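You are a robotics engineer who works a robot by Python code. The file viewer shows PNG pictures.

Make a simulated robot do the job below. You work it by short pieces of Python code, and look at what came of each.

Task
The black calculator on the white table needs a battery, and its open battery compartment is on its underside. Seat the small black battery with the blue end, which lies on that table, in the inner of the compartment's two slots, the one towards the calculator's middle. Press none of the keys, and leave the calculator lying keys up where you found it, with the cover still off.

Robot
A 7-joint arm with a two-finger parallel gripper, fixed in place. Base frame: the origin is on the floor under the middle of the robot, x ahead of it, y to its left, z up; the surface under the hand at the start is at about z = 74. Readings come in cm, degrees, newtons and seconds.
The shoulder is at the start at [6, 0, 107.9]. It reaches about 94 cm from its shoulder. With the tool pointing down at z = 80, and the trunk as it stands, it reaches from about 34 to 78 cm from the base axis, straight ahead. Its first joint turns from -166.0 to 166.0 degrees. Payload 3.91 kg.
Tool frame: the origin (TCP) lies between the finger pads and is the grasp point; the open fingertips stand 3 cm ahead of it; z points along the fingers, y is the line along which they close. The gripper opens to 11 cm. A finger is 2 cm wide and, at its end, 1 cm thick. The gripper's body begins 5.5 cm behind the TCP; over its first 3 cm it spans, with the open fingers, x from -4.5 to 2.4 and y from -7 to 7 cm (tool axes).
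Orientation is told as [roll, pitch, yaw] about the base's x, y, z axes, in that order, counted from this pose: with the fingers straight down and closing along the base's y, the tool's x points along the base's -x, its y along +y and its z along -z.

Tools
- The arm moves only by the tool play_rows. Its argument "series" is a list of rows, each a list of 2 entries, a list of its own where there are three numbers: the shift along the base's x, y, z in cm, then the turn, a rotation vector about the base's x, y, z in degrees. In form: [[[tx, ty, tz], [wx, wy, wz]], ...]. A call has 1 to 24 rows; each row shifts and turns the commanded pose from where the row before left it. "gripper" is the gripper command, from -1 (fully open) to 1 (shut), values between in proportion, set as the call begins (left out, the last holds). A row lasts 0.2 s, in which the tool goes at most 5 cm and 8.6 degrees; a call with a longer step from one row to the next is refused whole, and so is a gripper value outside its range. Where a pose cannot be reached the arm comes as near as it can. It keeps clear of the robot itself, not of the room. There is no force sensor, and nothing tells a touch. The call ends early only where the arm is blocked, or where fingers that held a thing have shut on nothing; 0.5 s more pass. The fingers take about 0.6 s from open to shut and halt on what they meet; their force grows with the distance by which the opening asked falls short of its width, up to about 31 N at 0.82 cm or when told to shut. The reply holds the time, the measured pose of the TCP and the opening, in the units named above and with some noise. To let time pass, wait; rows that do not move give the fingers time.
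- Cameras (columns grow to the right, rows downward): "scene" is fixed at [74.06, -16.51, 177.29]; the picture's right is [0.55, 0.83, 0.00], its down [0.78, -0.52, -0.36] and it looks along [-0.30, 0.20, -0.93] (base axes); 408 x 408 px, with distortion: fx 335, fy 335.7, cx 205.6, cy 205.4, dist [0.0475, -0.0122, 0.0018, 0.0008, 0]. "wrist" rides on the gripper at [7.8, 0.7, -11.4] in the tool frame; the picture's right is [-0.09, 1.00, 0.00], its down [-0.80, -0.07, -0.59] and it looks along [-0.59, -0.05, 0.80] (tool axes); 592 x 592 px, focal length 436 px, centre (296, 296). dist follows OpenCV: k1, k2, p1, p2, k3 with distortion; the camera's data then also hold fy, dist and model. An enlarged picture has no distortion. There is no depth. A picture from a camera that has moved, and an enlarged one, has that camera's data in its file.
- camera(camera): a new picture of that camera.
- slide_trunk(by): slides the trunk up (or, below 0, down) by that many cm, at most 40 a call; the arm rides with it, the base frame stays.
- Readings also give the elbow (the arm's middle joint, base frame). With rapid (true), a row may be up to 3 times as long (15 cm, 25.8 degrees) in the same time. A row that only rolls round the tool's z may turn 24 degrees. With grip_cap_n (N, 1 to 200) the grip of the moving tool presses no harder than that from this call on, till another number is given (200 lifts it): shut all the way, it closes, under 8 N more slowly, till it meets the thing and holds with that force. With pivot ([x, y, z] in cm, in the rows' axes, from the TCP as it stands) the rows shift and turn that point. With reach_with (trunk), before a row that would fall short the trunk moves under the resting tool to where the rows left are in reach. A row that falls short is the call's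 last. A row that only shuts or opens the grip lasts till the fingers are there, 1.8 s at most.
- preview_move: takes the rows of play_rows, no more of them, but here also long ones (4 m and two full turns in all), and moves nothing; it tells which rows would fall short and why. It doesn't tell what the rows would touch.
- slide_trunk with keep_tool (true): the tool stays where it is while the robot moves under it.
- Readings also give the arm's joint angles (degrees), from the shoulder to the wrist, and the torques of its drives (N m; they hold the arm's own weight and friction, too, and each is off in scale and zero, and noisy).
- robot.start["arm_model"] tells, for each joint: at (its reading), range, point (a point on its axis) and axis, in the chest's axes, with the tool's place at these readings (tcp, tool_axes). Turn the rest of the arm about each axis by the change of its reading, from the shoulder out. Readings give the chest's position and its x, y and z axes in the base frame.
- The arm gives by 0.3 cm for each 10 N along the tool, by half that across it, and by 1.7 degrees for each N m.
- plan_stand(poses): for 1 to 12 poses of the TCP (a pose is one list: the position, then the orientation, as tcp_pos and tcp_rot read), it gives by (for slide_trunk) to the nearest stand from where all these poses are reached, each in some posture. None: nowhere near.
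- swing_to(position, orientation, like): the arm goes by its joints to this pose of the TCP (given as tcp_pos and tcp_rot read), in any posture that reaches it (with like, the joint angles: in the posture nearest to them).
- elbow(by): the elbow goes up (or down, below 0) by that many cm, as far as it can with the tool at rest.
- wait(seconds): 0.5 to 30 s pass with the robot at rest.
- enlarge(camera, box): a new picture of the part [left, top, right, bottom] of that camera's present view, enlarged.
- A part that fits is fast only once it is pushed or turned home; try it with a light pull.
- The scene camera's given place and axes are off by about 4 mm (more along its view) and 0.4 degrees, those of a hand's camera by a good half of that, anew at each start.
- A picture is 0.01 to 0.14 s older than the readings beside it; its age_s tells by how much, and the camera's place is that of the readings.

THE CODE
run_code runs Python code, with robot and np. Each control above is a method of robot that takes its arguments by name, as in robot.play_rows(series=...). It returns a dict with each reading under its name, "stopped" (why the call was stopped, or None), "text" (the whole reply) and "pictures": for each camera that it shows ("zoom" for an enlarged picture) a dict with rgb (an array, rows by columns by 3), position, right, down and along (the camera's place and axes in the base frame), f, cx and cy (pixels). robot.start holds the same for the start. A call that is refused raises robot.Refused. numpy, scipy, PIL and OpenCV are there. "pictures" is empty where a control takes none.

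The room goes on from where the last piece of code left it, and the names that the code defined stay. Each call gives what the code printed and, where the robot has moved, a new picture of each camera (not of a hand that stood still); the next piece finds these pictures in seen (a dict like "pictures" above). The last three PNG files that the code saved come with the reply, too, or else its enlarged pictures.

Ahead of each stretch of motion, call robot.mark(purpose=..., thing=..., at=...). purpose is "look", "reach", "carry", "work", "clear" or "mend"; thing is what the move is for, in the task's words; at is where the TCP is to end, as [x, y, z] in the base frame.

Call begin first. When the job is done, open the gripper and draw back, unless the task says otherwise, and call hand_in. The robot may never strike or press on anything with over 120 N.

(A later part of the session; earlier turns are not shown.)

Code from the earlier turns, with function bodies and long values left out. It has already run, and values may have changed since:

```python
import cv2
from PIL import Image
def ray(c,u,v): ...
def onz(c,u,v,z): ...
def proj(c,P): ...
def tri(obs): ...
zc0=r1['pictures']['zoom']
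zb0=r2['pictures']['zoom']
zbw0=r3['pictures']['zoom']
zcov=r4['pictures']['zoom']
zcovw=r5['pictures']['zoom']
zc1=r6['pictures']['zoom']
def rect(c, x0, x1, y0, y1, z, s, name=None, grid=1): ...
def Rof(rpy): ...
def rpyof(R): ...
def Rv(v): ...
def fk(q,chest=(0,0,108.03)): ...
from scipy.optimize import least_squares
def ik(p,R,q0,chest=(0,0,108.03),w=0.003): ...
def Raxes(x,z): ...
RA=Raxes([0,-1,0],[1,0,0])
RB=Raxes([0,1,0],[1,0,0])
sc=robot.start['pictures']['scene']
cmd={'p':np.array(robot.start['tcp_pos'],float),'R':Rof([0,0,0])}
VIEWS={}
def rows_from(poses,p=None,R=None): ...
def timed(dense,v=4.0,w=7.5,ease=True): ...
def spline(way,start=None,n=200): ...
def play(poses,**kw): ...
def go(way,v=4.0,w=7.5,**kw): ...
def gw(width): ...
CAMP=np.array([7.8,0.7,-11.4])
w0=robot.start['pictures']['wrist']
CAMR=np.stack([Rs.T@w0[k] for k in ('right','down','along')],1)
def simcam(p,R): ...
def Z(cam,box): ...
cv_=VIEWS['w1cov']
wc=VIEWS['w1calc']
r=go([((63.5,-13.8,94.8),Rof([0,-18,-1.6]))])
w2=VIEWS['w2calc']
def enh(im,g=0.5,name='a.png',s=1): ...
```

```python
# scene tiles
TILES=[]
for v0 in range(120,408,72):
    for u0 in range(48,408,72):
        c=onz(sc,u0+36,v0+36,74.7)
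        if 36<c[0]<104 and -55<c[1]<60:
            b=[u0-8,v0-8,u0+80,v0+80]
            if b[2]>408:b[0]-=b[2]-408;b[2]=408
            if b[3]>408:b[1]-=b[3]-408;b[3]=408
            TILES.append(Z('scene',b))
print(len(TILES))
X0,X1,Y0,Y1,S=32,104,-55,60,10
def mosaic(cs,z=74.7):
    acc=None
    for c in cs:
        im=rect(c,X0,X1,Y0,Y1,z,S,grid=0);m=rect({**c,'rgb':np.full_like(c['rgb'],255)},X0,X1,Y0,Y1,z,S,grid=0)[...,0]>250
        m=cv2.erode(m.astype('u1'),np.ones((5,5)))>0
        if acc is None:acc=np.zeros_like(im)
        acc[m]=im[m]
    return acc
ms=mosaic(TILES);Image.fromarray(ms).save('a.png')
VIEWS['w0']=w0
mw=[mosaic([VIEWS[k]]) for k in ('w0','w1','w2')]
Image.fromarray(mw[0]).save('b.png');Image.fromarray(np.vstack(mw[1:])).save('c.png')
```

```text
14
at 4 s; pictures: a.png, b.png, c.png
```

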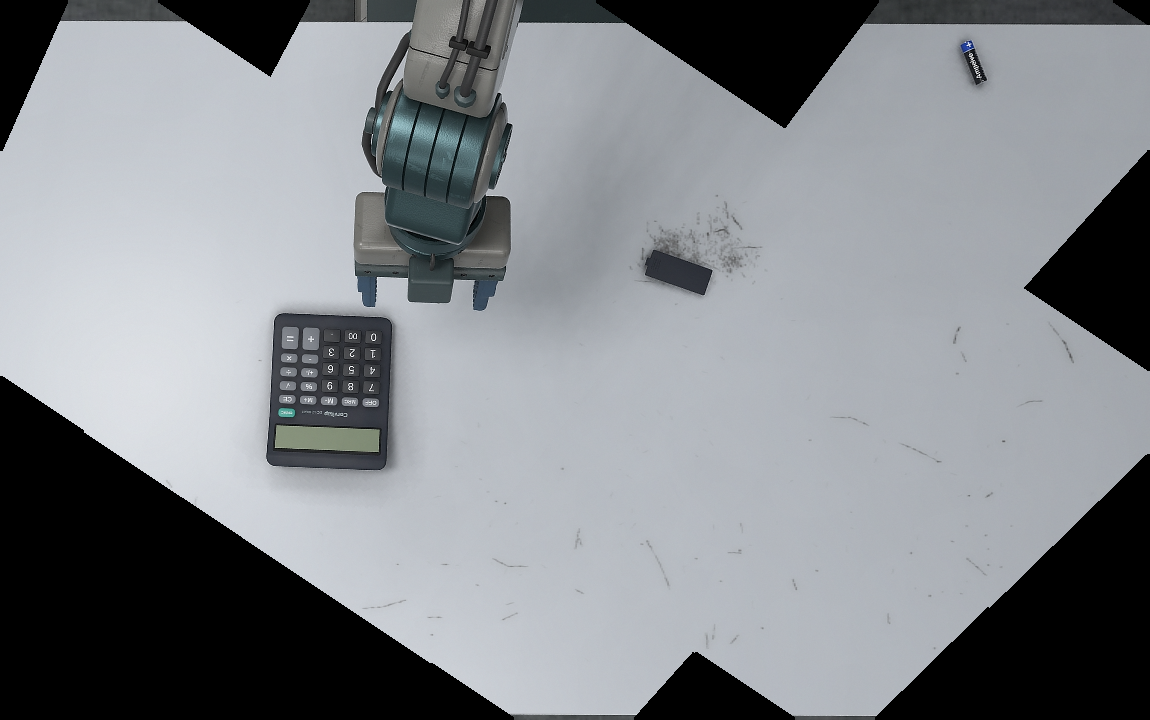

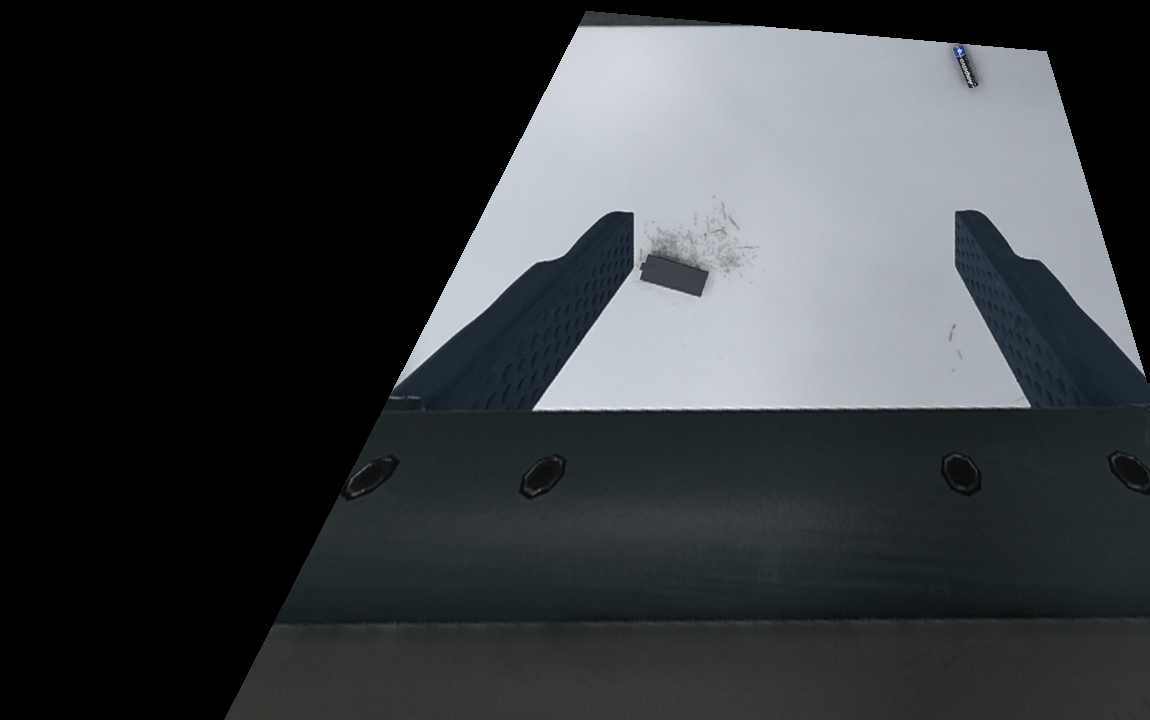

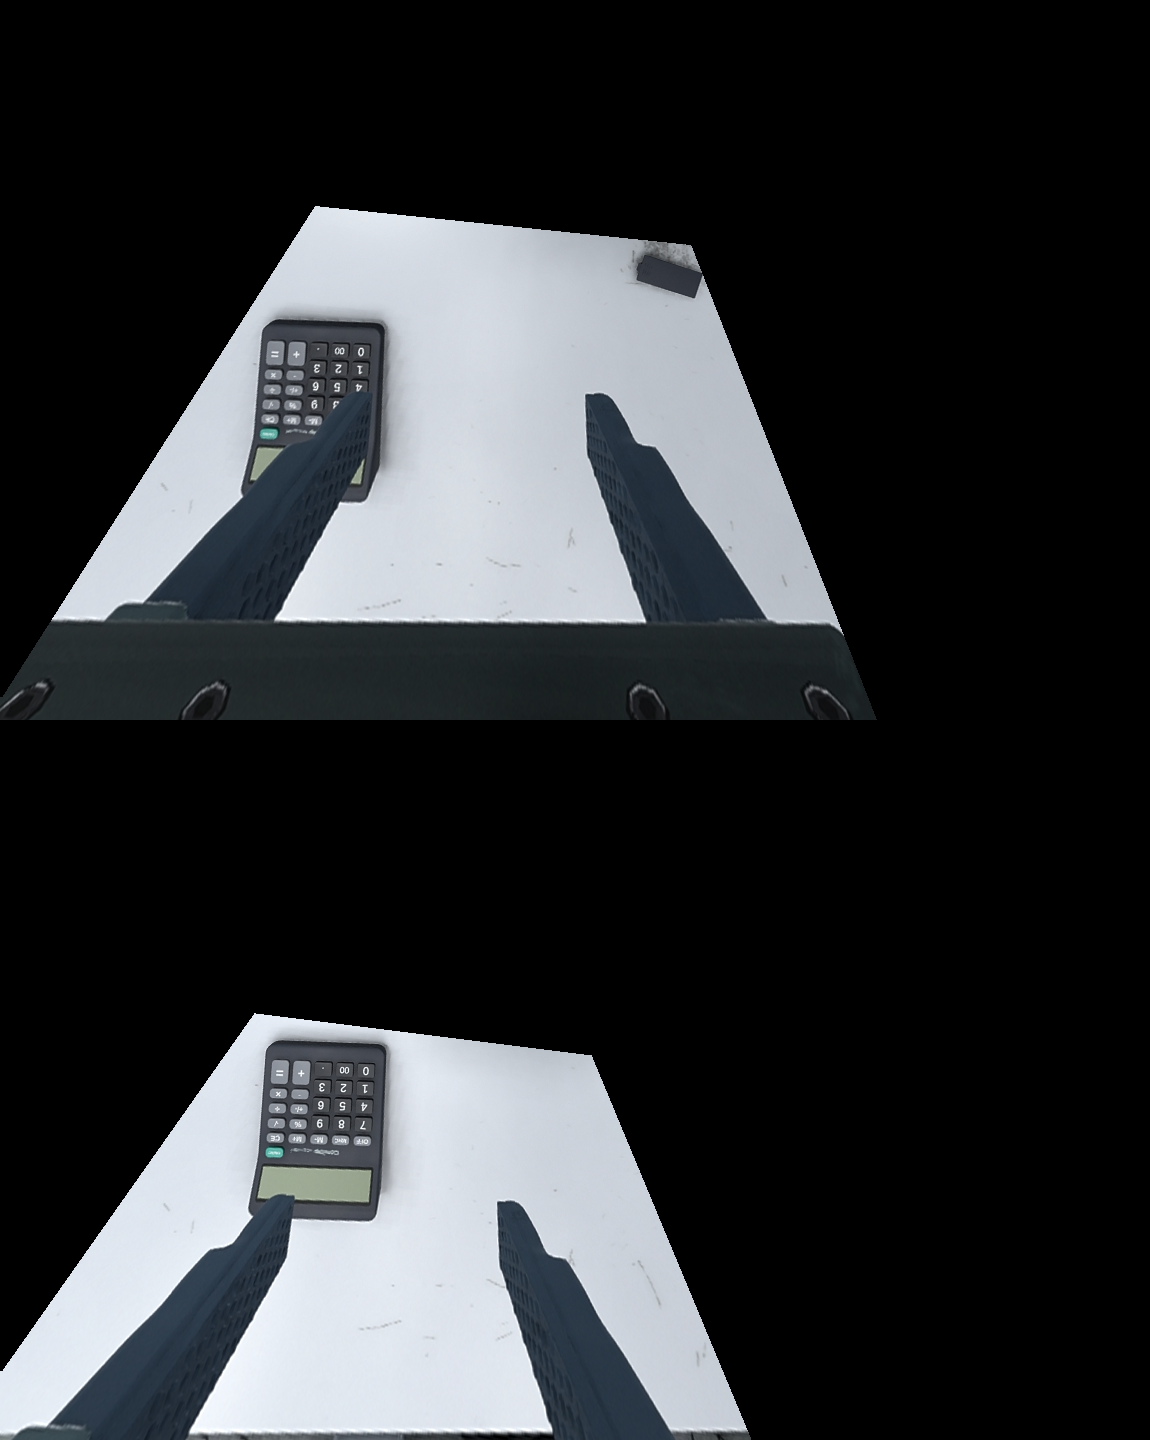

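```python
CAMS={};OBS=[];ONT=set();EDGE=[]
def addcam(n,c,kind): 
    M=np.stack([c['right'],c['down'],c['along']],1);U,_,Vt=np.linalg.svd(M);CAMS[n]=(np.array(c['position'],float),U@Vt,kind)
addcam('s',sc,'s')
for k in ('w0','w1','w2'):addcam(k,VIEWS[k],'w')
def nrm(c,u,v):
    p,d=ray(c,u,v);return np.array([d@c['right'],d@c['down']])/(d@c['along'])
def obs(pt,view,c,u,v,sig=0.001): OBS.append((pt,view,nrm(c,u,v),sig))
def obsP(pt,view,P,sig=0.001):
    q=CAMS[view][1].T@(np.array(P)-CAMS[view][0]);OBS.append((pt,view,q[:2]/q[2],sig))
def hp(im):
    g=im.astype('f4').mean(2);return cv2.GaussianBlur(g,(0,0),1.2)-cv2.GaussianBlur(g,(0,0),5)
def match(A,B,u,v,h=14,sr=14):
    t=A[v-h:v+h+1,u-h:u+h+1];w=B[v-h-sr:v+h+sr+1,u-h-sr:u+h+sr+1]
    m=cv2.matchTemplate(w,t,cv2.TM_CCOEFF_NORMED);_,mx,_,(a,b)=cv2.minMaxLoc(m)
    if not(0<a<2*sr and 0<b<2*sr):return 0,0,0
    da=.5*(m[b,a-1]-m[b,a+1])/(m[b,a-1]-2*m[b,a]+m[b,a+1]);db=.5*(m[b-1,a]-m[b+1,a])/(m[b-1,a]-2*m[b,a]+m[b+1,a])
    return mx,a+da-sr,b+db-sr
hs=hp(ms);hw=[hp(m) for m in mw]
for i,(u,v) in enumerate([(728,215),(735,260),(690,225),(957,335),(963,357),(172,485),(195,500),(385,604),(434,617),(510,615),(505,564),(445,564),(578,539),(500,502),(562,468),(657,560),(710,637),(794,584),(397,564)]):
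    got=0
    for k,B in zip(('w0','w1','w2'),hw):
        m,a,b=match(hs,B,u,v)
        if m>0.72:
            print(i,k,round(m,2),round(a,1),round(b,1),end=' | ');obsP('t%d'%i,k,[X0+(v+b)/S,Y0+(u+a)/S,74.7],0.0012);got=1
    if got:obsP('t%d'%i,'s',[X0+v/S,Y0+u/S,74.7],0.0006);ONT.add('t%d'%i)
for n,a,b,c in [('0',(217,49),(398,168),(429,139)),('00',(183,72),(325,173),(354,146)),('=',(81,147),(112,202),(138,184)),('+',(117,124),(184,196),(210,176)),('9',(197,184),(312,321),(331,315)),('CE',(139,257),(198,367),(218,366)),('ON',(151,282),(215,400),(233,400)),('dNR',(146,319),(200,431),(219,433)),('dFR',(169,361),(221,497),(238,496)),('dFL',(351,243),(525,481),(523,474)),('speck',(51,220),(64,236),(84,232)),('dNL',(327,204),None,(514,409)),('OFF',(283,164),None,(473,344))]:
    obs(n,'s',zc1,*a,0.0006);obs(n,'w2',w2,*c)
    if b:obs(n,'w1',wc,*b)
ONT.add('speck')
for i,(a,b,c) in enumerate([((128,209),(137,235),(141,135)),((242,181),(476,289),(573,245)),((257,228),(458,401),(435,456)),((142,257),(129,350),(22,359))]):
    obs('cov%d'%i,'s',zcov,*a);obs('cov%d'%i,'w0',zcovw,*b);obs('cov%d'%i,'w1',cv_,*c)
obs('b+','s',zb0,177,181);obs('b+','w0',zbw0,276,86);obs('b-','s',zb0,234,213);obs('b-','w0',zbw0,337,371)
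BA={}
def camof(n,x=None,names=None):
    x=BA['x'] if x is None else x;names=BA['names'] if names is None else names
    p,M,k=CAMS[n]
    if k=='s':return p+x[0:3],Rv(x[3:6])@M
    Rt=M@CAMR.T;t=p-Rt@CAMP
    if n in names:
        j=13+6*names.index(n);t=t+x[j:j+3];Rt=Rv(x[j+3:j+6])@Rt
    return t+Rt@(CAMP+x[6:9]),Rt@Rv(x[9:12])@CAMR
EXTRA=[]
def runba(show=True):
    names=[n for n in CAMS if CAMS[n][2]=='w'];pts=sorted({o[0] for o in OBS});P0=[]
    for pt in pts:
        A=np.zeros((3,3));b=np.zeros(3)
        for o in OBS:
            if o[0]==pt:
                p,M,_=CAMS[o[1]];d=M@np.r_[o[2],1];d/=np.linalg.norm(d);N=np.eye(3)-np.outer(d,d);A+=N;b+=N@p
        A[2,2]+=1e-3;b[2]+=1e-3*75;P0.append(np.linalg.solve(A,b))
    n0=13+6*len(names);x0=np.r_[np.zeros(12),74.7,np.zeros(6*len(names)),np.ravel(P0)]
    sg=np.r_[.3,.3,.6,.3,.3,.3,.17,.17,.25,.18,.18,.18,5,np.tile([.1,.1,.1,.15,.15,.15],len(names))]
    pi=np.array([pts.index(o[0]) for o in OBS]);cn=list(CAMS);ci=np.array([cn.index(o[1]) for o in OBS]);uv=np.array([o[2] for o in OBS]);so=np.array([o[3] for o in OBS]);ti=[pts.index(t) for t in ONT if t in pts]
    def f(x):
        P=x[n0:].reshape(-1,3);cs=[camof(n,x,names) for n in cn];cp=np.array([c[0] for c in cs]);cm=np.array([c[1] for c in cs])
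        q=np.einsum('nij,ni->nj',cm[ci],P[pi]-cp[ci]);e=(q[:,:2]/q[:,2:]-uv)/so[:,None]
        ex=[np.ravel(g(x,names,dict(zip(pts,P)))) for g in EXTRA]
        return np.concatenate([e.ravel(),(x[:n0]-x0[:n0])/sg,(P[ti,2]-x[12])/0.01]+ex)
    s=least_squares(f,x0,loss='soft_l1',f_scale=2.0);C=np.linalg.pinv(s.jac.T@s.jac);x=s.x
    BA.update(x=x,names=names,P=dict(zip(pts,x[n0:].reshape(-1,3))),res=s.fun)
    print('\nT %.2f +- %.2f'%(x[12],C[12,12]**.5),'scene',x[:6],'mount',x[6:12],'rms',np.sqrt(np.mean(s.fun[:2*len(OBS)]**2)))
    if show:
        print(x[13:n0].reshape(-1,6))
        for p in pts:
            if p not in ONT:print(p,BA['P'][p],round(BA['P'][p][2]-x[12],2))
runba()
```

```text
0 w0 0.97 -2.9 0.5 | 1 w0 0.98 -2.4 0.0 | 2 w0 0.97 -2.3 0.7 | 3 w0 0.98 -4.3 -3.1 | 4 w0 0.98 -4.2 -3.0 | 8 w2 0.88 -5.4 0.4 | 10 w1 0.92 -7.0 -0.7 | 11 w1 0.97 -5.8 -0.1 | 11 w2 0.96 -5.7 1.0 | 12 w1 0.98 -7.2 -0.9 | 13 w1 0.93 -6.5 0.2 | 14 w1 0.93 -7.4 0.1 | 14 w2 0.95 -7.2 1.7 | 15 w2 0.98 -8.9 -0.9 | 17 w1 0.97 -10.2 -3.4 | 18 w1 0.89 -5.4 0.5 | 18 w2 0.92 -4.7 1.2 | 
T 74.10 +- 0.32 scene [ 0.23 -0.29  0.18 -0.06 -0.22  0.21] mount [ 0.07  0.08 -0.06 -0.2  -0.01  0.04] rms 0.2801691883959965
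[[ 0.02 -0.04  0.02 -0.   -0.07 -0.08]
 [ 0.01  0.12 -0.04  0.1  -0.02  0.02]
 [-0.05 -0.04  0.02 -0.    0.07  0.04]]
+ [ 66.66 -24.31  75.74] 1.64
0 [ 66.41 -18.08  75.78] 1.68
00 [ 66.39 -20.16  75.7 ] 1.6
9 [ 71.31 -22.42  75.97] 1.87
= [ 66.62 -26.37  75.76] 1.66
CE [ 72.6  -26.58  76.11] 2.01
OFF [ 72.91 -18.29  76.07] 1.97
ON [ 73.92 -26.63  76.21] 2.11
b+ [37.06 41.09 75.1 ] 1.0
b- [40.6  42.45 75.2 ] 1.1
cov0 [57.45  9.89 74.67] 0.57
cov1 [59.46 15.96 74.35] 0.25
cov2 [62.01 15.1  74.41] 0.31
cov3 [59.99  9.03 74.69] 0.59
dFL [ 77.79 -17.51  77.15] 3.05
dFR [ 77.33 -27.68  77.19] 3.09
dNL [ 75.69 -17.48  76.12] 2.02
dNR [ 75.2  -27.68  76.24] 2.14
at 4 s; pictures: none, as the robot has not moved
```

```python
def fix(c,n=None):
    if n is None:
        n='s' if c['position'][2]>170 else '_tmp'
    if n=='_tmp':
        addcam(n,c,'w');p,M=camof(n);del CAMS[n]
    else:p,M=camof(n)
    return {**c,'position':p,'right':M[:,0],'down':M[:,1],'along':M[:,2]}
T=BA['x'][12]
rect(fix(zc0),62,82,-31,-13,T+3.2,45,'a.png');rect(fix(zc0),62,82,-31,-13,T+1.2,45,'b.png')
ze=Z('scene',[0,170,170,340])
im=rect(fix(ze),31,38,-55,-10,T,20,grid=0).mean(2)
for j in range(40,900,100):
    g=np.diff(im[:,j-10:j+10].mean(1));i=g.argmax();print(-55+j/20,31+(np.sum(g[i-3:i+4]*np.arange(i-3,i+4))/np.sum(g[i-3:i+4])+.5)/20)
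print([onz(fix(w0,'w0'),*p,T) for p in [(5,28.5),(200,5)]])
```

```text
-53.0 34.49185293068601
-48.0 34.52071258199165
-43.0 34.51850246814372
-38.0 34.495812493053236
-33.0 34.50672433679354
-28.0 34.50544491740144
-23.0 34.51224391966899
-18.0 34.5085593763349
-13.0 37.758569868995636
[array([34.65,  2.7 , 74.1 ]), array([34.5 , 19.12, 74.1 ])]
at 4 s; pictures: a.png, b.png
```

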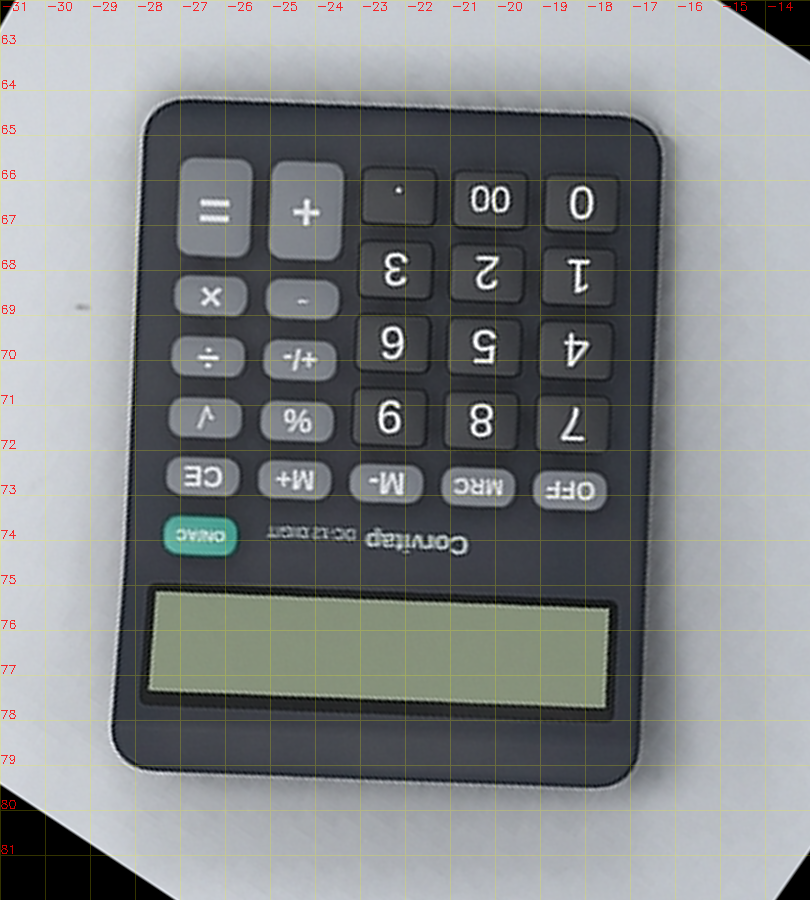

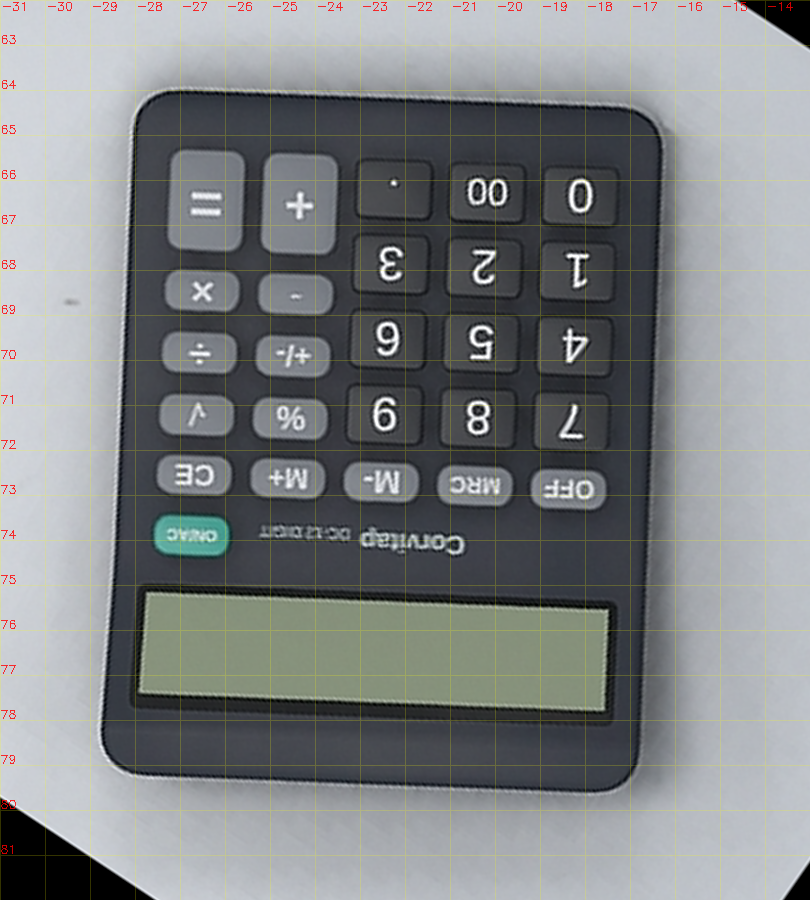

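```python
HOME=np.array([71.75,-22.42,-2.2]);EX=34.52;LC,WC=15.1,11.7
def R2(a):a=np.radians(a);return np.array([[np.cos(a),-np.sin(a)],[np.sin(a),np.cos(a)]])
def pusher_rear(c,t,gap=0.,low=1.4):
    tr=np.radians(t);z=T+low+np.sin(tr)+3*np.cos(tr)
    zc=((z-(T+3.15))-np.sin(tr))/np.cos(tr);dx=-np.cos(tr)+np.sin(tr)*zc
    xy=c[:2]+R2(c[2])@[LC/2-dx+gap,0];return np.r_[xy,z],Rof([0,-t,c[2]])
def arc(c,cen,a):
    C=c[:2]+R2(c[2])@cen;return np.r_[C+R2(a)@(c[:2]-C),c[2]+a]
XF=EX+WC/2-3.2
from scipy.optimize import brentq
Rr=brentq(lambda R:arc(HOME,[-0.3*R,-R],92.2)[0]-XF,10,50);print(Rr,arc(HOME,[-0.3*Rr,-Rr],92.2))
for t in (24,26,28,30,32):
    p,R=pusher_rear(HOME,t,0.9);print(t,p,robot.preview_move(series=rows_from([(p,R)]))['text'])
def simq(poses,q,every=3):
    for i,(p,R) in enumerate(poses):
        q,e=ik(p,R,q)
        if i%every==0 or i==len(poses)-1:print(p,q.round(),round(e,2),fk(q)[2][3].round())
    return q
q=np.array(r['joint angles'])
seq=[pusher_rear(HOME,30,0.9)]+[pusher_rear(arc(HOME,[-0.3*Rr,-Rr],a),30-a/92.2*20) for a in np.linspace(0,92.2,10)]
q=simq(seq,q)
e=seq[-1];way=[(e[0]+[-1,2,5],Rof([0,-5,90])),(np.array([27,-33,84]),Rv([0,-45,0])@Rof([0,0,90])),(np.array([24,-34.5,76]),RA),(np.array([30.5,-34.5,76]),RA)]
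q=simq(timed(spline(way,e)),q)
q=simq([(np.array([30.5,-34.5,82]),Rv([-a,0,0])@RA) for a in range(0,181,15)],q)
print(robot.preview_move(series=rows_from(seq+way+[(np.array([30.5,-34.5,82]),Rv([-a,0,0])@RA) for a in (0,60,120,180,195)]))['text'])
```

```text
25.84132486123331 [ 37.17 -40.19  90.  ]
24 [ 80.67 -22.76  78.65] every row is in reach
26 [ 80.63 -22.76  78.63] every row is in reach
28 [ 80.6  -22.76  78.62] every row is in reach
30 [ 80.57 -22.76  78.6 ] every row is in reach
32 [ 80.55 -22.76  78.57] every row is in reach
[ 80.57 -22.76  78.6 ] [ 23.  75.   9.  51.   4.  25. -24.] 0.0 [ 41. -14. 114.]
[ 69.85 -18.47  78.64] [ 34.  64.  21.  81.  -3.  18. -43.] 0.0 [ 36. -19. 122.]
[ 53.91 -19.01  78.66] [ 52.  57.  30. 104. -17.  21. -68.] 0.0 [ 28. -25. 126.]
[ 40.43 -27.58  78.64] [ 69.  54.  32. 112. -32.  30. -98.] 0.0 [ 20. -30. 128.]
[ 37.17 -31.87  78.63] [  74.   55.   32.  110.  -37.   34. -109.] 0.0 [ 17. -31. 127.]
[ 37.   -31.34  79.9 ] [  74.   52.   32.  112.  -37.   33. -108.] 0.0 [ 17. -30. 129.]
[ 33.9  -30.34  83.83] [  83.   43.   34.  127.  -40.   16. -109.] 0.0 [ 12. -27. 134.]
[ 28.64 -32.3   83.99] [ 111.   51.   45.  135.  -50.   -1. -121.] 0.0 [ -3. -30. 130.]
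[ 25.84 -33.55  82.63] [ 140.   82.   59.  132.  -61.    7. -138.] 0.0 [-21. -27. 111.]
[ 24.24 -34.37  77.17] [ 161.  118.   62.  120.  -51.   31. -172.] 0.99 [-24. -14.  89.]
[ 29.11 -34.5   76.  ] [ 153.  118.   61.  121.  -48.   20. -172.] 5.65 [-22. -18.  89.]
[ 30.5 -34.5  76. ] [ 150.  118.   61.  121.  -48.   18. -172.] 5.56 [-21. -19.  89.]
[ 30.5 -34.5  82. ] [ 152.  118.   66.  124.  -45.   20. -172.] 2.96 [-21. -19.  89.]
[ 30.5 -34.5  82. ] [ 131.   91.   45.  119. -120.  -37. -133.] 0.0 [-17. -30. 104.]
[ 30.5 -34.5  82. ] [ 137.   98.   51.  119. -135.  -29. -167.] 0.0 [-19. -27. 100.]
[ 30.5 -34.5  82. ] [ 141.  101.   60.  119. -164.  -22. -172.] 5.39 [-20. -26.  99.]
[ 30.5 -34.5  82. ] [ 130.   76.   68.  129. -164.   -3. -172.] 21.51 [-15. -31. 116.]
would fall short: row 18, 19, 20 (row 18: the arm would meet the robot's body; short by 0.1 cm and 7.0 degrees; another posture of the arm reaches the last pose; with reach_with the robot looks for a place from which the rows are in reach)
at 4 s; pictures: scene, wrist
```

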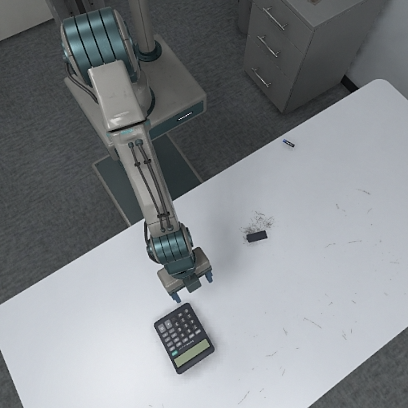

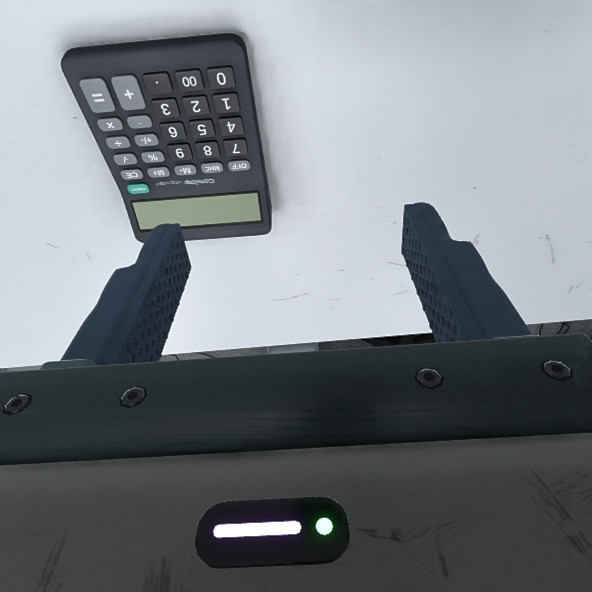

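```python
print([onz(sc,*p,0) for p in [(0,40),(55,17),(0,300),(0,150)]])
for y in (-35,-42,-48):
    for q0 in ([85,80,0,100,90,-90,0],[85,80,0,100,-90,90,0],[85,80,0,100,-90,-90,0],[85,80,0,100,90,90,0]):
        q=np.array(q0,float);q,e=ik(np.array([30.5,y,77]),Rv([-90,0,0])@RA,q);print(y,q.round(),round(e,2),fk(q)[2][3].round())
def short(t): return t[:170]
for y in (-34.5,-40,-46):
    s2=[pusher_rear(HOME,24,0.9)]+[pusher_rear(arc(HOME,[-0.3*Rr,-Rr],a),24-a/92.2*14) for a in np.linspace(0,92.2,5)]+[pusher_rear(np.array([XF,y-6,90]),10)]
    e=s2[-1]
    way=[(e[0]+[-1,2,5],Rof([0,-5,90])),(np.array([27,y,84]),Rv([0,-45,0])@Rof([0,0,90])),(np.array([26,y,76]),RA),(np.array([30.5,y,76]),RA)]
    for sg in (-1,1):
        print(y,'RA',sg,len(s2+way),short(robot.preview_move(series=rows_from(s2+way+[(np.array([30.5,y,80]),Rv([sg*a,0,0])@RA) for a in (0,30,60,90,120,150,180,195)]))['text']))
    way=[(e[0]+[-1,2,5],Rof([0,-5,90])),(np.array([27,y,84]),Rv([0,-45,0])@Rof([0,0,0])),(np.array([26,y,76]),RB),(np.array([30.5,y,76]),RB)]
    for sg in (-1,1):
        print(y,'RB',sg,short(robot.preview_move(series=rows_from(s2+way+[(np.array([30.5,y,80]),Rv([sg*a,0,0])@RB) for a in (0,30,60,90,120,150,180,195)]))['text']))
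```

```text
[array([-159.73,  -28.86,    0.  ]), array([-159.09,   11.15,    0.  ]), array([  2.71, -93.35,   0.  ]), array([-79.33, -61.38,   0.  ])]
-35 [  -0.  118.  -55.  119.   32. -115. -106.] 10.78 [39. -3. 88.]
-35 [  -0.  118.  -55.  119. -149.  115.   74.] 10.78 [39. -3. 88.]
-35 [ 89.  78.   5. 112. -87. -86. 169.] 0.0 [  7. -38. 112.]
-35 [ 85.  78.   2. 112.  95.  89. -11.] 0.0 [  9. -38. 112.]
-42 [  16.  118.  -64.  105.   22. -115. -109.] 9.95 [ 37. -12.  89.]
-42 [  16.  118.  -64.  105. -158.  115.   71.] 9.95 [ 37. -12.  89.]
-42 [ 96.  80.  13. 105. -90. -78. 172.] 2.78 [  3. -38. 111.]
-42 [ 86.  78.   1. 101.  94.  89.   1.] 0.0 [  9. -38. 112.]
-48 [  30.  118.  -71.   88.   16. -115. -112.] 8.07 [ 33. -20.  89.]
-48 [  30.  118.  -71.   88. -164.  115.   68.] 8.07 [ 33. -20.  89.]
-48 [100.  81.  18. 100. -90. -72. 172.] 5.97 [  1. -38. 110.]
-48 [86. 80.  1. 89. 94. 88. 10.] 0.0 [  9. -38. 111.]
-34.5 RA -1 11 would fall short: row 10, 11, 12, 13, 14, 15, 16, 17, 18, 19 (row 10: the arm would meet the robot's body; short by 5.2 cm and 28.0 degrees; another posture of the arm re
-34.5 RA 1 11 would fall short: row 10, 11, 12, 13, 14, 15, 16, 17 (row 10: the arm would meet the robot's body; short by 5.2 cm and 28.0 degrees; another posture of the arm reaches th
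-34.5 RB -1 would fall short: row 16, 17, 18, 19 (row 16: the arm would meet the robot's body; short by 0.1 cm and 7.0 degrees; another posture of the arm reaches the last pose; with
-34.5 RB 1 every row is in reach
-40 RA -1 11 would fall short: row 10, 11, 12, 13, 14, 15, 16, 17, 18, 19 (row 10: the arm would meet the robot's body; short by 4.7 cm and 26.0 degrees; another posture of the arm re
-40 RA 1 11 would fall short: row 10, 11, 12, 13, 14 (row 10: the arm would meet the robot's body; short by 4.7 cm and 26.0 degrees; another posture of the arm reaches the last pose;
-40 RB -1 would fall short: row 17, 18, 19 (row 17: the arm would meet the robot's body; short by 0.1 cm and 15.0 degrees; another posture of the arm reaches the last pose; with re
-40 RB 1 every row is in reach
-46 RA -1 11 would fall short: row 10, 11, 12, 13, 14, 15, 16, 17, 18 (row 10: the arm would meet the robot's body; short by 3.0 cm and 17.0 degrees; another posture of the arm reache
-46 RA 1 11 would fall short: row 10, 11, 12, 13 (row 10: the arm would meet the robot's body; short by 3.0 cm and 17.0 degrees; another posture of the arm reaches the last pose; wit
-46 RB -1 would fall short: row 18, 19 (row 18: the arm would meet the robot's body; short by 0.1 cm and 32.0 degrees; another posture of the arm reaches the last pose; with reach_
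-46 RB 1 every row is in reach
at 4 s; pictures: scene, wrist
```

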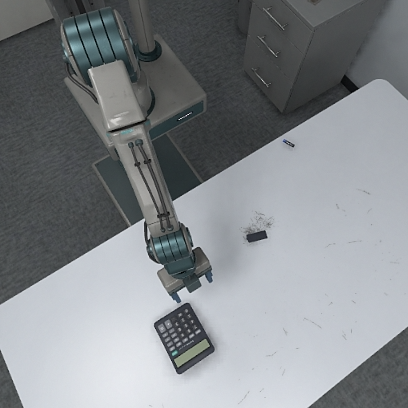

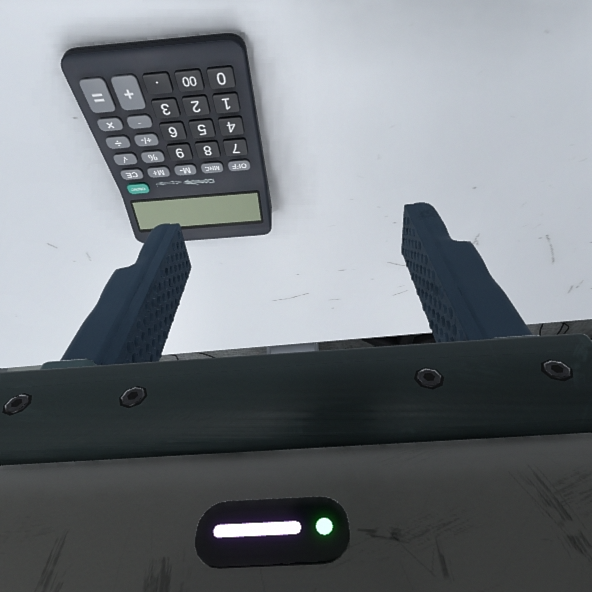

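```python
p,R=pusher_rear(HOME,26,0.8)
robot.mark(purpose='reach',thing='the black calculator',at=p.round(1).tolist())
r=go([((75,-20.6,88),Rof([0,-24,-2.2])),((80.2,-22.6,82.8),R),(p,R)])
VIEWS['w3']=robot.camera(camera='wrist')['pictures']['wrist'];print(fk(r['joint angles'])[0])
VIEWS['w3z']=Z('wrist',[0,0,296,296]);VIEWS['w3z2']=Z('wrist',[296,0,592,296]);VIEWS['s3']=Z('scene',[160,320,240,400])
```

```text
clock: 6.3
tcp_pos: [80.53, -22.67, 78.46]
tcp_rot: [0.2, -26.0, -2.5]
grip_width: 8.0
joint angles: [21.4, 77.2, 6.5, 46.0, 3.5, 32.3, -21.5]
joint torques: [1.46, -27.33, -0.07, -6.93, 0.12, -0.37, -0.03]
elbow: [41.24, -13.49, 112.61]
joints allow a turn about the tool's z of: [220.0, -170.0]
trunk travel left (down, up): [-52.4, 8.6]
chest position: [-0.05, 0.0, 108.04]
chest axes: [[1.0, 0.0, 0.0], [0.0, 1.0, 0.0], [0.0, 0.0, 1.0]]
cmd [ 80.53 -22.76  78.63] [ -0.  -26.   -2.2]
[ 80.49 -22.84  78.5 ]
at 6 s; pictures: scene, wrist, 074_zoom.png, 075_zoom.png, 076_zoom.png
```

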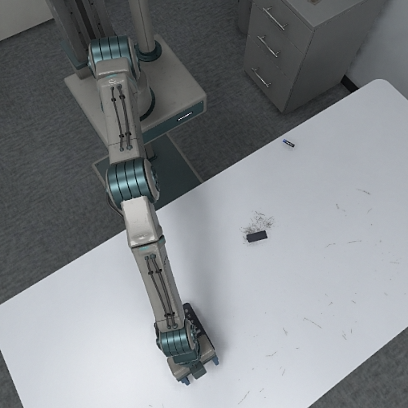

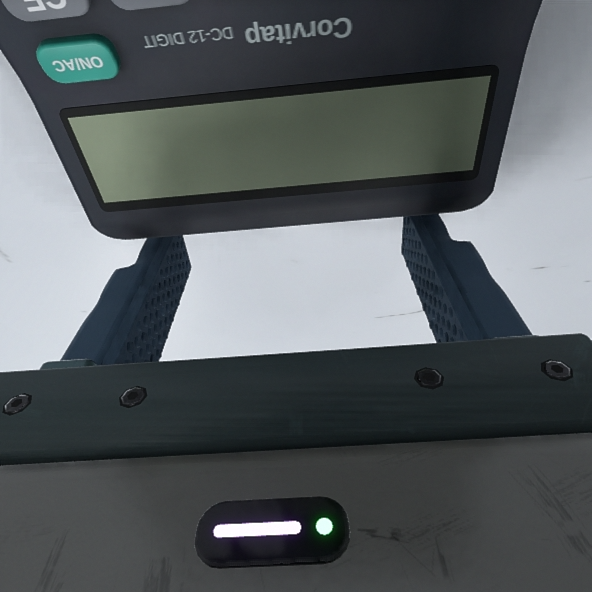

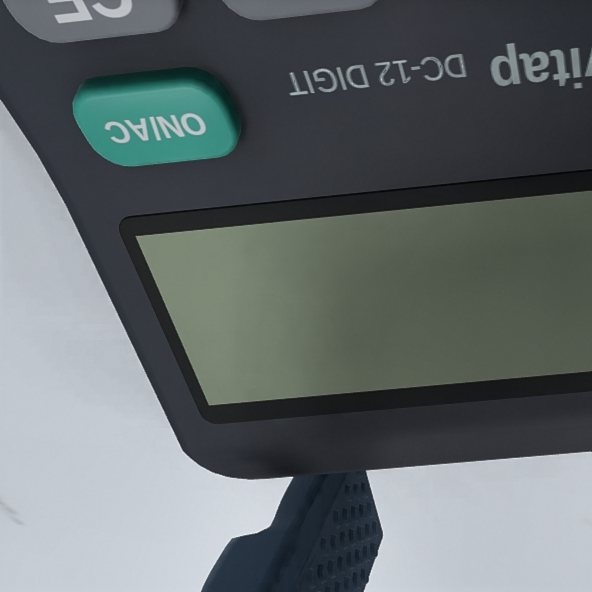

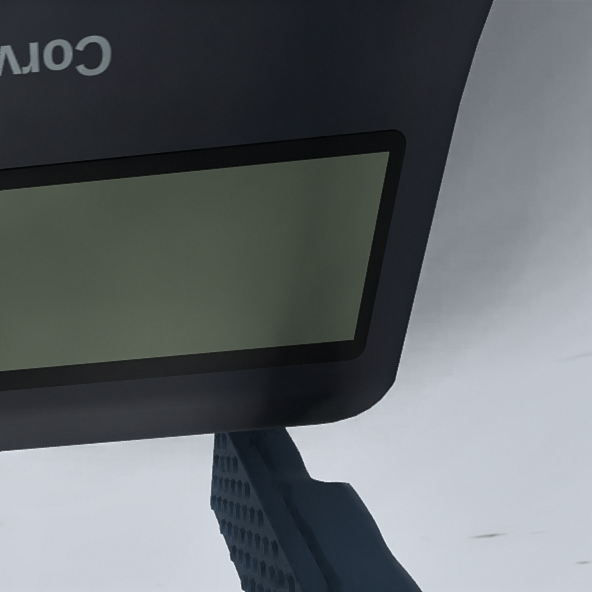

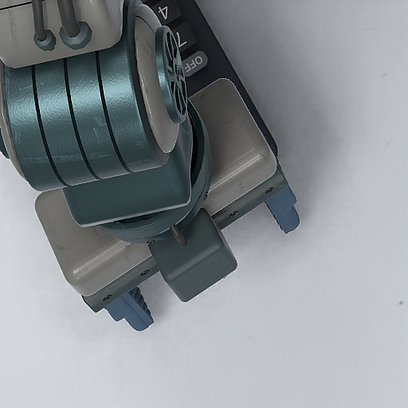

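```python
addcam('w3',VIEWS['w3'],'w');a,b=VIEWS['w3z'],VIEWS['w3z2']
obs('dNR','w3',a,135.5,236);obs('dFR','w3',a,209,405.5);obs('dNL','w3',b,389,151.5);obs('dFL','w3',b,353.5,340);obs('ON','w3',a,155,128,0.003)
c=fix(VIEWS['w3z2'],'w3');print({t:proj(c,BA['P'][t]) for t in ('t11','t18','t8')})
obs('t11','w3',b,487,536,0.002)
runba()
T=BA['x'][12]
# finger pad corners in the tool frame
def toolcam(c):
    x=BA['x'];M=Rv(x[9:12])@CAMR;return {**c,'position':CAMP+x[6:9],'right':M[:,0],'down':M[:,1],'along':M[:,2]}
def onplane(c,u,v,ax,val):
    p,d=ray(c,u,v);return p+d*(val-p[ax])/d[ax]
tc=toolcam(w0)
print([onplane(tc,*p,1,y) for p,y in [((139,227),-5.5),((154,269),-5.5),((447,201),5.5),((442,246),5.5)]])
tc=toolcam(VIEWS['w1side']);print([onplane(tc,*p,1,-4) for p in [(236,50),(306,310),(208,590),(0,535)]])
```

```text
{'t11': array([492.64, 536.61]), 't18': array([301.23, 555.3 ]), 't8': array([392.09, 627.83])}

T 73.99 +- 0.26 scene [ 0.23 -0.28  0.28 -0.08 -0.26  0.21] mount [ 0.05  0.08 -0.03 -0.23  0.01  0.02] rms 0.34148341698699086
[[ 0.02 -0.02  0.02  0.02 -0.07 -0.07]
 [ 0.01  0.11 -0.06  0.1  -0.02 -0.  ]
 [-0.05 -0.05 -0.   -0.01  0.07  0.01]
 [-0.    0.01  0.03 -0.01  0.02  0.06]]
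+ [ 66.71 -24.34  75.63] 1.65
0 [ 66.46 -18.1   75.67] 1.69
00 [ 66.44 -20.18  75.59] 1.6
9 [ 71.37 -22.45  75.87] 1.88
= [ 66.67 -26.4   75.65] 1.67
CE [ 72.66 -26.62  76.  ] 2.01
OFF [ 72.98 -18.31  75.96] 1.98
ON [ 73.98 -26.67  76.12] 2.13
b+ [37.07 41.18 74.97] 0.99
b- [40.61 42.54 75.08] 1.09
cov0 [57.49  9.93 74.56] 0.57
cov1 [59.5  16.   74.24] 0.26
cov2 [62.05 15.14 74.3 ] 0.32
cov3 [60.04  9.06 74.57] 0.59
dFL [ 77.88 -17.55  76.98] 2.99
dFR [ 77.4  -27.73  77.05] 3.06
dNL [ 75.69 -17.46  76.12] 2.13
dNR [ 75.28 -27.71  76.12] 2.14
[array([ 1.01, -5.5 ,  2.76]), array([-0.85, -5.5 ,  2.82]), array([1.01, 5.5 , 2.72]), array([-0.76,  5.5 ,  2.66])]
[array([ 1.  , -4.  ,  2.79]), array([-0.87, -4.  ,  2.74]), array([-0.85, -4.  , -0.17]), array([ 1.11, -4.  , -2.18])]
at 6 s; pictures: none, as the robot has not moved
```

```python
HOME=np.array([71.8,-22.44,-2.3])
LOC={k:np.r_[R2(-HOME[2])@(BA['P'][k][:2]-HOME[:2]),BA['P'][k][2]-T] for k in ('+','0','00','9','=','CE','OFF','ON','dFL','dFR','dNL','dNR')}
print(LOC)
Rr=brentq(lambda R:arc(HOME,[-0.3*R,-R],92.3)[0]-XF,10,50)
def tl(a):return 26-a/92.3*16
dense=[pusher_rear(arc(HOME,[-0.3*Rr,-Rr],a),tl(a),0,1.5) for a in np.linspace(0,52,100)]
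poses=[pusher_rear(HOME,26,0.4,1.5),pusher_rear(HOME,26,0,1.5)]+timed(dense,v=1.7)
robot.mark(purpose='work',thing='the black calculator',at=pusher_rear(arc(HOME,[-0.3*Rr,-Rr],92.3),10,0,1.5)[0].round(1).tolist())
print(len(poses));r=play(poses);print(arc(HOME,[-0.3*Rr,-Rr],52))
```

```text
{'+': array([-5.01, -2.11,  1.65]), '0': array([-5.51,  4.12,  1.69]), '00': array([-5.45,  2.05,  1.6 ]), '9': array([-0.43, -0.03,  1.88]), '=': array([-4.97, -4.17,  1.67]), 'CE': array([ 1.03, -4.14,  2.01]), 'OFF': array([1.01, 4.18, 1.98]), 'ON': array([ 2.35, -4.14,  2.13]), 'dFL': array([5.88, 5.13, 2.99]), 'dFR': array([ 5.81, -5.06,  3.06]), 'dNL': array([3.68, 5.13, 2.13]), 'dNR': array([ 3.69, -5.13,  2.14])}
20
clock: 10.6
tcp_pos: [53.53, -19.22, 78.58]
tcp_rot: [-0.3, -17.1, 49.7]
grip_width: 8.0
joint angles: [49.6, 55.5, 27.5, 105.0, -15.3, 21.1, -69.1]
joint torques: [0.83, -20.36, 3.62, -3.19, 0.17, 0.09, -0.1]
elbow: [28.88, -24.41, 126.83]
joints allow a turn about the tool's z of: [310.0, -140.0]
trunk travel left (down, up): [-52.4, 8.6]
chest position: [-0.05, -0.01, 108.03]
chest axes: [[1.0, 0.0, 0.0], [0.0, 1.0, 0.0001], [0.0, -0.0001, 1.0]]
cmd [ 53.58 -19.12  78.65] [  0.   -16.99  49.7 ]
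[ 48.32 -25.32  49.7 ]
at 11 s; pictures: scene, wrist
```

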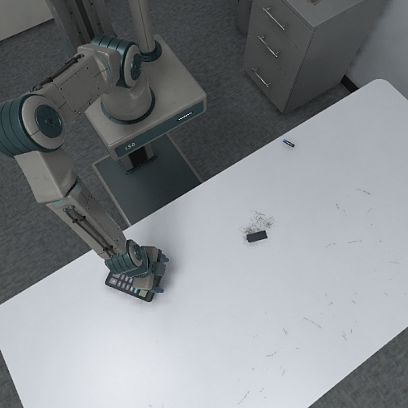

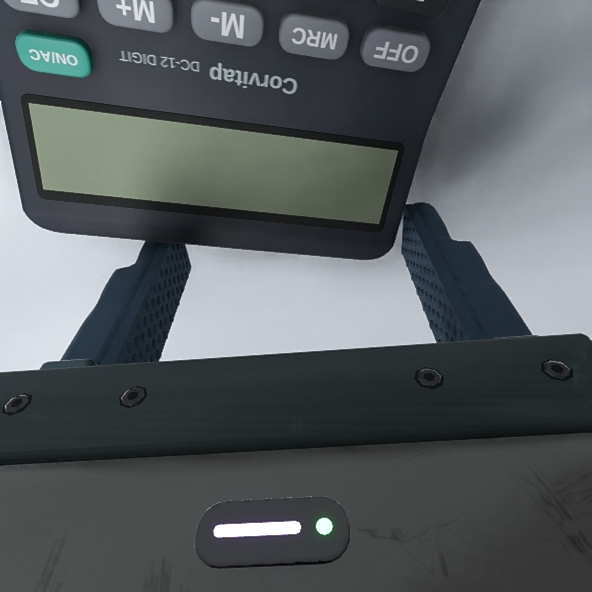

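```python
LOC.update(dFL=np.array([5.85,5.12,3.02]),dFR=np.array([5.85,-5.12,3.02]),dNL=np.array([3.68,5.12,2.13]),dNR=np.array([3.68,-5.12,2.13]))
def world(c,l): return np.r_[c[:2]+R2(c[2])@l[:2],T+l[2]]
def fitpose(cam,pts,c0):
    s=least_squares(lambda c:np.concatenate([proj(cam,world(c,LOC[k]))-v for k,v in pts.items()]),c0);return s.x,np.abs(s.fun).max()
def dispcorners(cam,c0):
    im=cv2.GaussianBlur(cam['rgb'],(0,0),0.7).astype(float);R_,G,B=im[...,0],im[...,1],im[...,2]
    m=((G-B>0.035*G+2)&(G>=R_)&(G-R_<0.25*G)&(G>55)).astype('u1');m=cv2.morphologyEx(m,cv2.MORPH_OPEN,np.ones((3,3)))
    cs,_=cv2.findContours(m,cv2.RETR_EXTERNAL,cv2.CHAIN_APPROX_NONE);k=max(cs,key=cv2.contourArea);h=cv2.convexHull(k)
    for e in np.arange(2,30):
        ap=cv2.approxPolyDP(h,e,True)[:,0].astype(float)
        if len(ap)<=4:break
    k=k[:,0].astype(float);L=[]
    for i in range(4):
        a,b=ap[i],ap[(i+1)%4];d=(b-a)/np.linalg.norm(b-a);t=(k-a)@d/np.linalg.norm(b-a);n=np.array([-d[1],d[0]]);q=k[(abs((k-a)@n)<4)&(t>.1)&(t<.9)]
        vx,vy,x,y=cv2.fitLine(q.astype('f4'),cv2.DIST_HUBER,0,.01,.01).ravel();L.append([-vy,vx,vy*x-vx*y])
    C=[np.cross(L[i-1],L[i]) for i in range(4)];C=np.array([c[:2]/c[2] for c in C])
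    names=['dNL','dNR','dFR','dFL'];E=np.array([proj(cam,world(c0,LOC[n])) for n in names]);E+=C.mean(0)-E.mean(0)
    best=min([np.roll(C[::s],j,0) for s in (1,-1) for j in range(4)],key=lambda D:np.sum((D-E)**2))
    return dict(zip(names,best))
def where(cam,c0):
    cam=fix(cam);d=dispcorners(cam,c0);return fitpose(cam,d,c0)
c1,e=where(seen['wrist'],np.array([48.3,-25.3,40]));print(c1,e)
print('tcp local',R2(-c1[2])@(np.array(r['tcp_pos'][:2])-c1[:2]))
z=Z('scene',[95,230,185,320])
```

```text
[ 49.1  -25.41  35.69] 0.8247478282710858
tcp local [7.21 2.44]
at 11 s; pictures: 080_zoom.png
```

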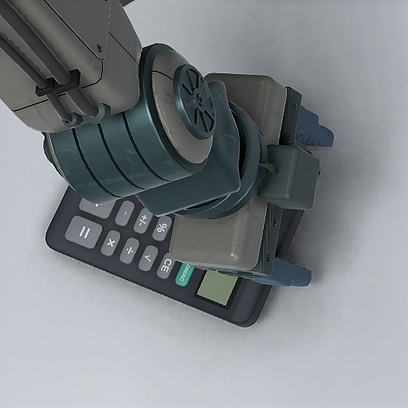

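```python
def fwd(c,d,s=0): return np.r_[c[:2]+R2(c[2])@[d,s],c[2]]
CEN=np.array([-1,-21.])
d=brentq(lambda d:arc(fwd(c1,-d),CEN,90-c1[2])[0]-XF,-10,20);print(d,arc(fwd(c1,-d),CEN,90-c1[2]))
robot.mark(purpose='mend',thing='the black calculator',at=pusher_rear(c1,12,0,1.5)[0].round(1).tolist())
pre=[pusher_rear(fwd(c1,0,2.5)+[0,0,7],15,0.2,1.5),pusher_rear(fwd(c1,0,2.0),13,0.7,1.5),pusher_rear(fwd(c1,0,0.8),12,0.7,1.5),pusher_rear(c1,12,0.45,1.5),pusher_rear(c1,12,0,1.5)]
pre[0]=(np.r_[fwd(c1,8.2,2.55)[:2],pre[0][0][2]],pre[0][1])
for p,R in pre:print(R2(-c1[2])@(p[:2]-c1[:2]),rpyof(R))
r=play(pre,gripper=gw(7.0))
c2,e=where(robot.camera(camera='wrist')['pictures']['wrist'],c1);print(c2,e,'tcp local',R2(-c2[2])@(np.array(r['tcp_pos'][:2])-c2[:2]))
robot.mark(purpose='work',thing='the black calculator',at=pusher_rear(arc(fwd(c1,-d),CEN,90-c1[2]),12,0,1.5)[0].round(1).tolist())
cs=[fwd(c1,-a) for a in np.linspace(0,d,10)]+[arc(fwd(c1,-d),CEN,a) for a in np.linspace(0.5,22,40)]
r=play(timed([pusher_rear(c,12,0,1.5) for c in cs],v=1.4))
c2,e=where(robot.camera(camera='wrist')['pictures']['wrist'],cs[-1]);print(cs[-1],c2,e,'tcp local',R2(-c2[2])@(np.array(r['tcp_pos'][:2])-c2[:2]))
```

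```text
2.9219936905466994 [ 37.17 -43.75  90.  ]
[8.2  2.55] [ -0.   -15.    42.69]
[8.93 2.  ] [ -0.   -13.    35.69]
[8.96 0.8 ] [  0.   -12.    35.69]
[ 8.71 -0.  ] [  0.   -12.    35.69]
[8.26 0.  ] [  0.   -12.    35.69]
clock: 11.9
tcp_pos: [55.95, -20.4, 78.49]
tcp_rot: [0.0, -12.0, 35.9]
grip_width: 7.03
joint angles: [40.2, 54.5, 18.6, 100.1, -11.0, 22.2, -55.6]
joint torques: [0.79, -21.8, 2.47, -3.2, 0.11, -0.06, -0.07]
elbow: [32.03, -20.91, 127.29]
joints allow a turn about the tool's z of: [290.0, -160.0]
trunk travel left (down, up): [-52.4, 8.6]
chest position: [-0.06, -0.01, 108.03]
chest axes: [[1.0, 0.0, 0.0001], [0.0, 1.0, 0.0001], [-0.0001, -0.0001, 1.0]]
cmd [ 55.81 -20.59  78.63] [  0.   -12.    35.69]
[ 49.11 -25.61  34.51] 1.0937727712419019 tcp local [8.59 0.42]
clock: 14.6
tcp_pos: [45.35, -25.57, 78.47]
tcp_rot: [0.1, -12.1, 57.7]
grip_width: 7.03
joint angles: [59.0, 53.0, 26.0, 110.1, -21.7, 23.6, -79.8]
joint torques: [1.63, -19.65, 2.64, -2.18, 0.01, 0.06, -0.06]
elbow: [24.3, -26.9, 127.93]
joints allow a turn about the tool's z of: [320.0, -130.0]
trunk travel left (down, up): [-52.4, 8.6]
chest position: [-0.04, 0.0, 108.03]
chest axes: [[1.0, 0.0, -0.0001], [0.0, 1.0, 0.0], [0.0001, 0.0, 1.0]]
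cmd [ 45.37 -25.71  78.63] [  0.   -12.    57.69]
[ 40.96 -32.68  57.69] [ 41.31 -32.92  57.65] 2.4126392418628484 tcp local [8.37 0.52]
at 15 s; pictures: scene, wrist
```

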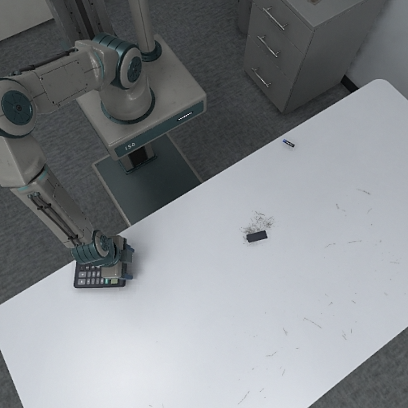

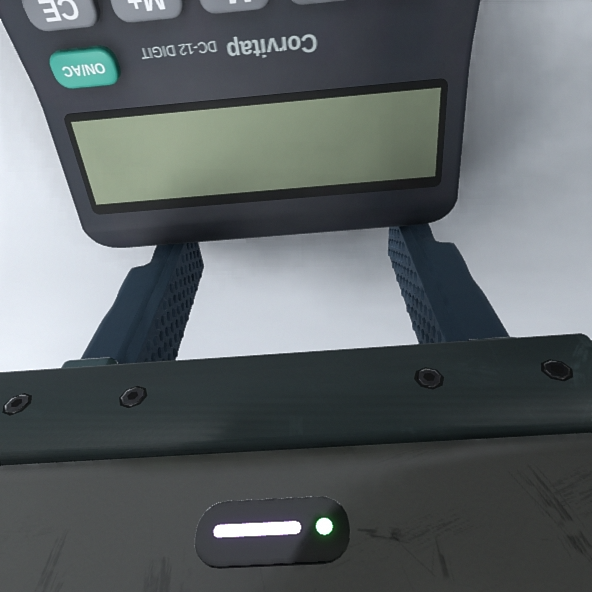

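```python
cc=cs[-1]
Rr=brentq(lambda R:arc(c2,[-1,-R],90-c2[2])[0]-XF,10,50);print(Rr)
cs=[arc(cc,[-1,-Rr],a) for a in np.linspace(0,17,40)]
r=play(timed([pusher_rear(c,12,0,1.5) for c in cs],v=1.4))
c3,e=where(robot.camera(camera='wrist')['pictures']['wrist'],cs[-1]);tl_=R2(-c3[2])@(np.array(r['tcp_pos'][:2])-c3[:2]);print(cs[-1],c3,e,'tcp local',tl_)
if abs(c3[2]-cs[-1][2])<2 and abs(tl_[1])<1.0 and e<5:
    cc=cs[-1];Rr=np.clip(brentq(lambda R:arc(c3,[-1,-R],90-c3[2])[0]-XF,-50,150),17,26);print(Rr)
    cs=[arc(cc,[-1,-Rr],a) for a in np.linspace(0,90-cc[2],40)]
    r=play(timed([pusher_rear(c,12,0,1.5) for c in cs],v=1.4))
    c3,e=where(robot.camera(camera='wrist')['pictures']['wrist'],cs[-1]);tl_=R2(-c3[2])@(np.array(r['tcp_pos'][:2])-c3[:2]);print(cs[-1],c3,e,'tcp local',tl_)
```

```text
23.26210500478954
clock: 16.4
tcp_pos: [40.13, -30.97, 78.71]
tcp_rot: [0.0, -11.7, 74.5]
grip_width: 7.03
joint angles: [70.2, 54.6, 30.2, 108.3, -28.8, 31.5, -98.6]
joint torques: [1.39, -19.39, 3.79, -2.53, 0.1, 0.18, -0.13]
elbow: [18.98, -30.22, 127.31]
joints allow a turn about the tool's z of: [350.0, -100.0]
trunk travel left (down, up): [-52.4, 8.6]
chest position: [-0.05, -0.01, 108.03]
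chest axes: [[1.0, 0.0, 0.0], [0.0, 1.0, 0.0001], [0.0, -0.0001, 1.0]]
cmd [ 40.09 -30.89  78.63] [  0.   -12.    74.69]
[ 37.91 -38.86  74.69] [ 38.67 -39.2   74.53] 1.6134471563293005 tcp local [8.32 0.79]
26.0
clock: 18.3
tcp_pos: [36.68, -37.37, 78.54]
tcp_rot: [0.1, -12.0, 89.7]
grip_width: 7.03
joint angles: [78.0, 58.6, 33.5, 100.4, -33.3, 41.9, -118.0]
joint torques: [1.1, -20.42, 4.02, -2.54, 0.19, 0.11, -0.09]
elbow: [15.15, -32.88, 125.1]
joints allow a turn about the tool's z of: [360.0, -70.0]
trunk travel left (down, up): [-52.4, 8.6]
chest position: [-0.05, -0.01, 108.03]
chest axes: [[1.0, 0.0, 0.0], [0.0, 1.0, 0.0001], [0.0, -0.0001, 1.0]]
cmd [ 36.72 -37.43  78.63] [  0. -12.  90.]
[ 36.72 -45.68  90.  ] [ 37.71 -45.66  89.97] 0.9920623947426179 tcp local [8.29 1.03]
at 18 s; pictures: scene, wrist
```

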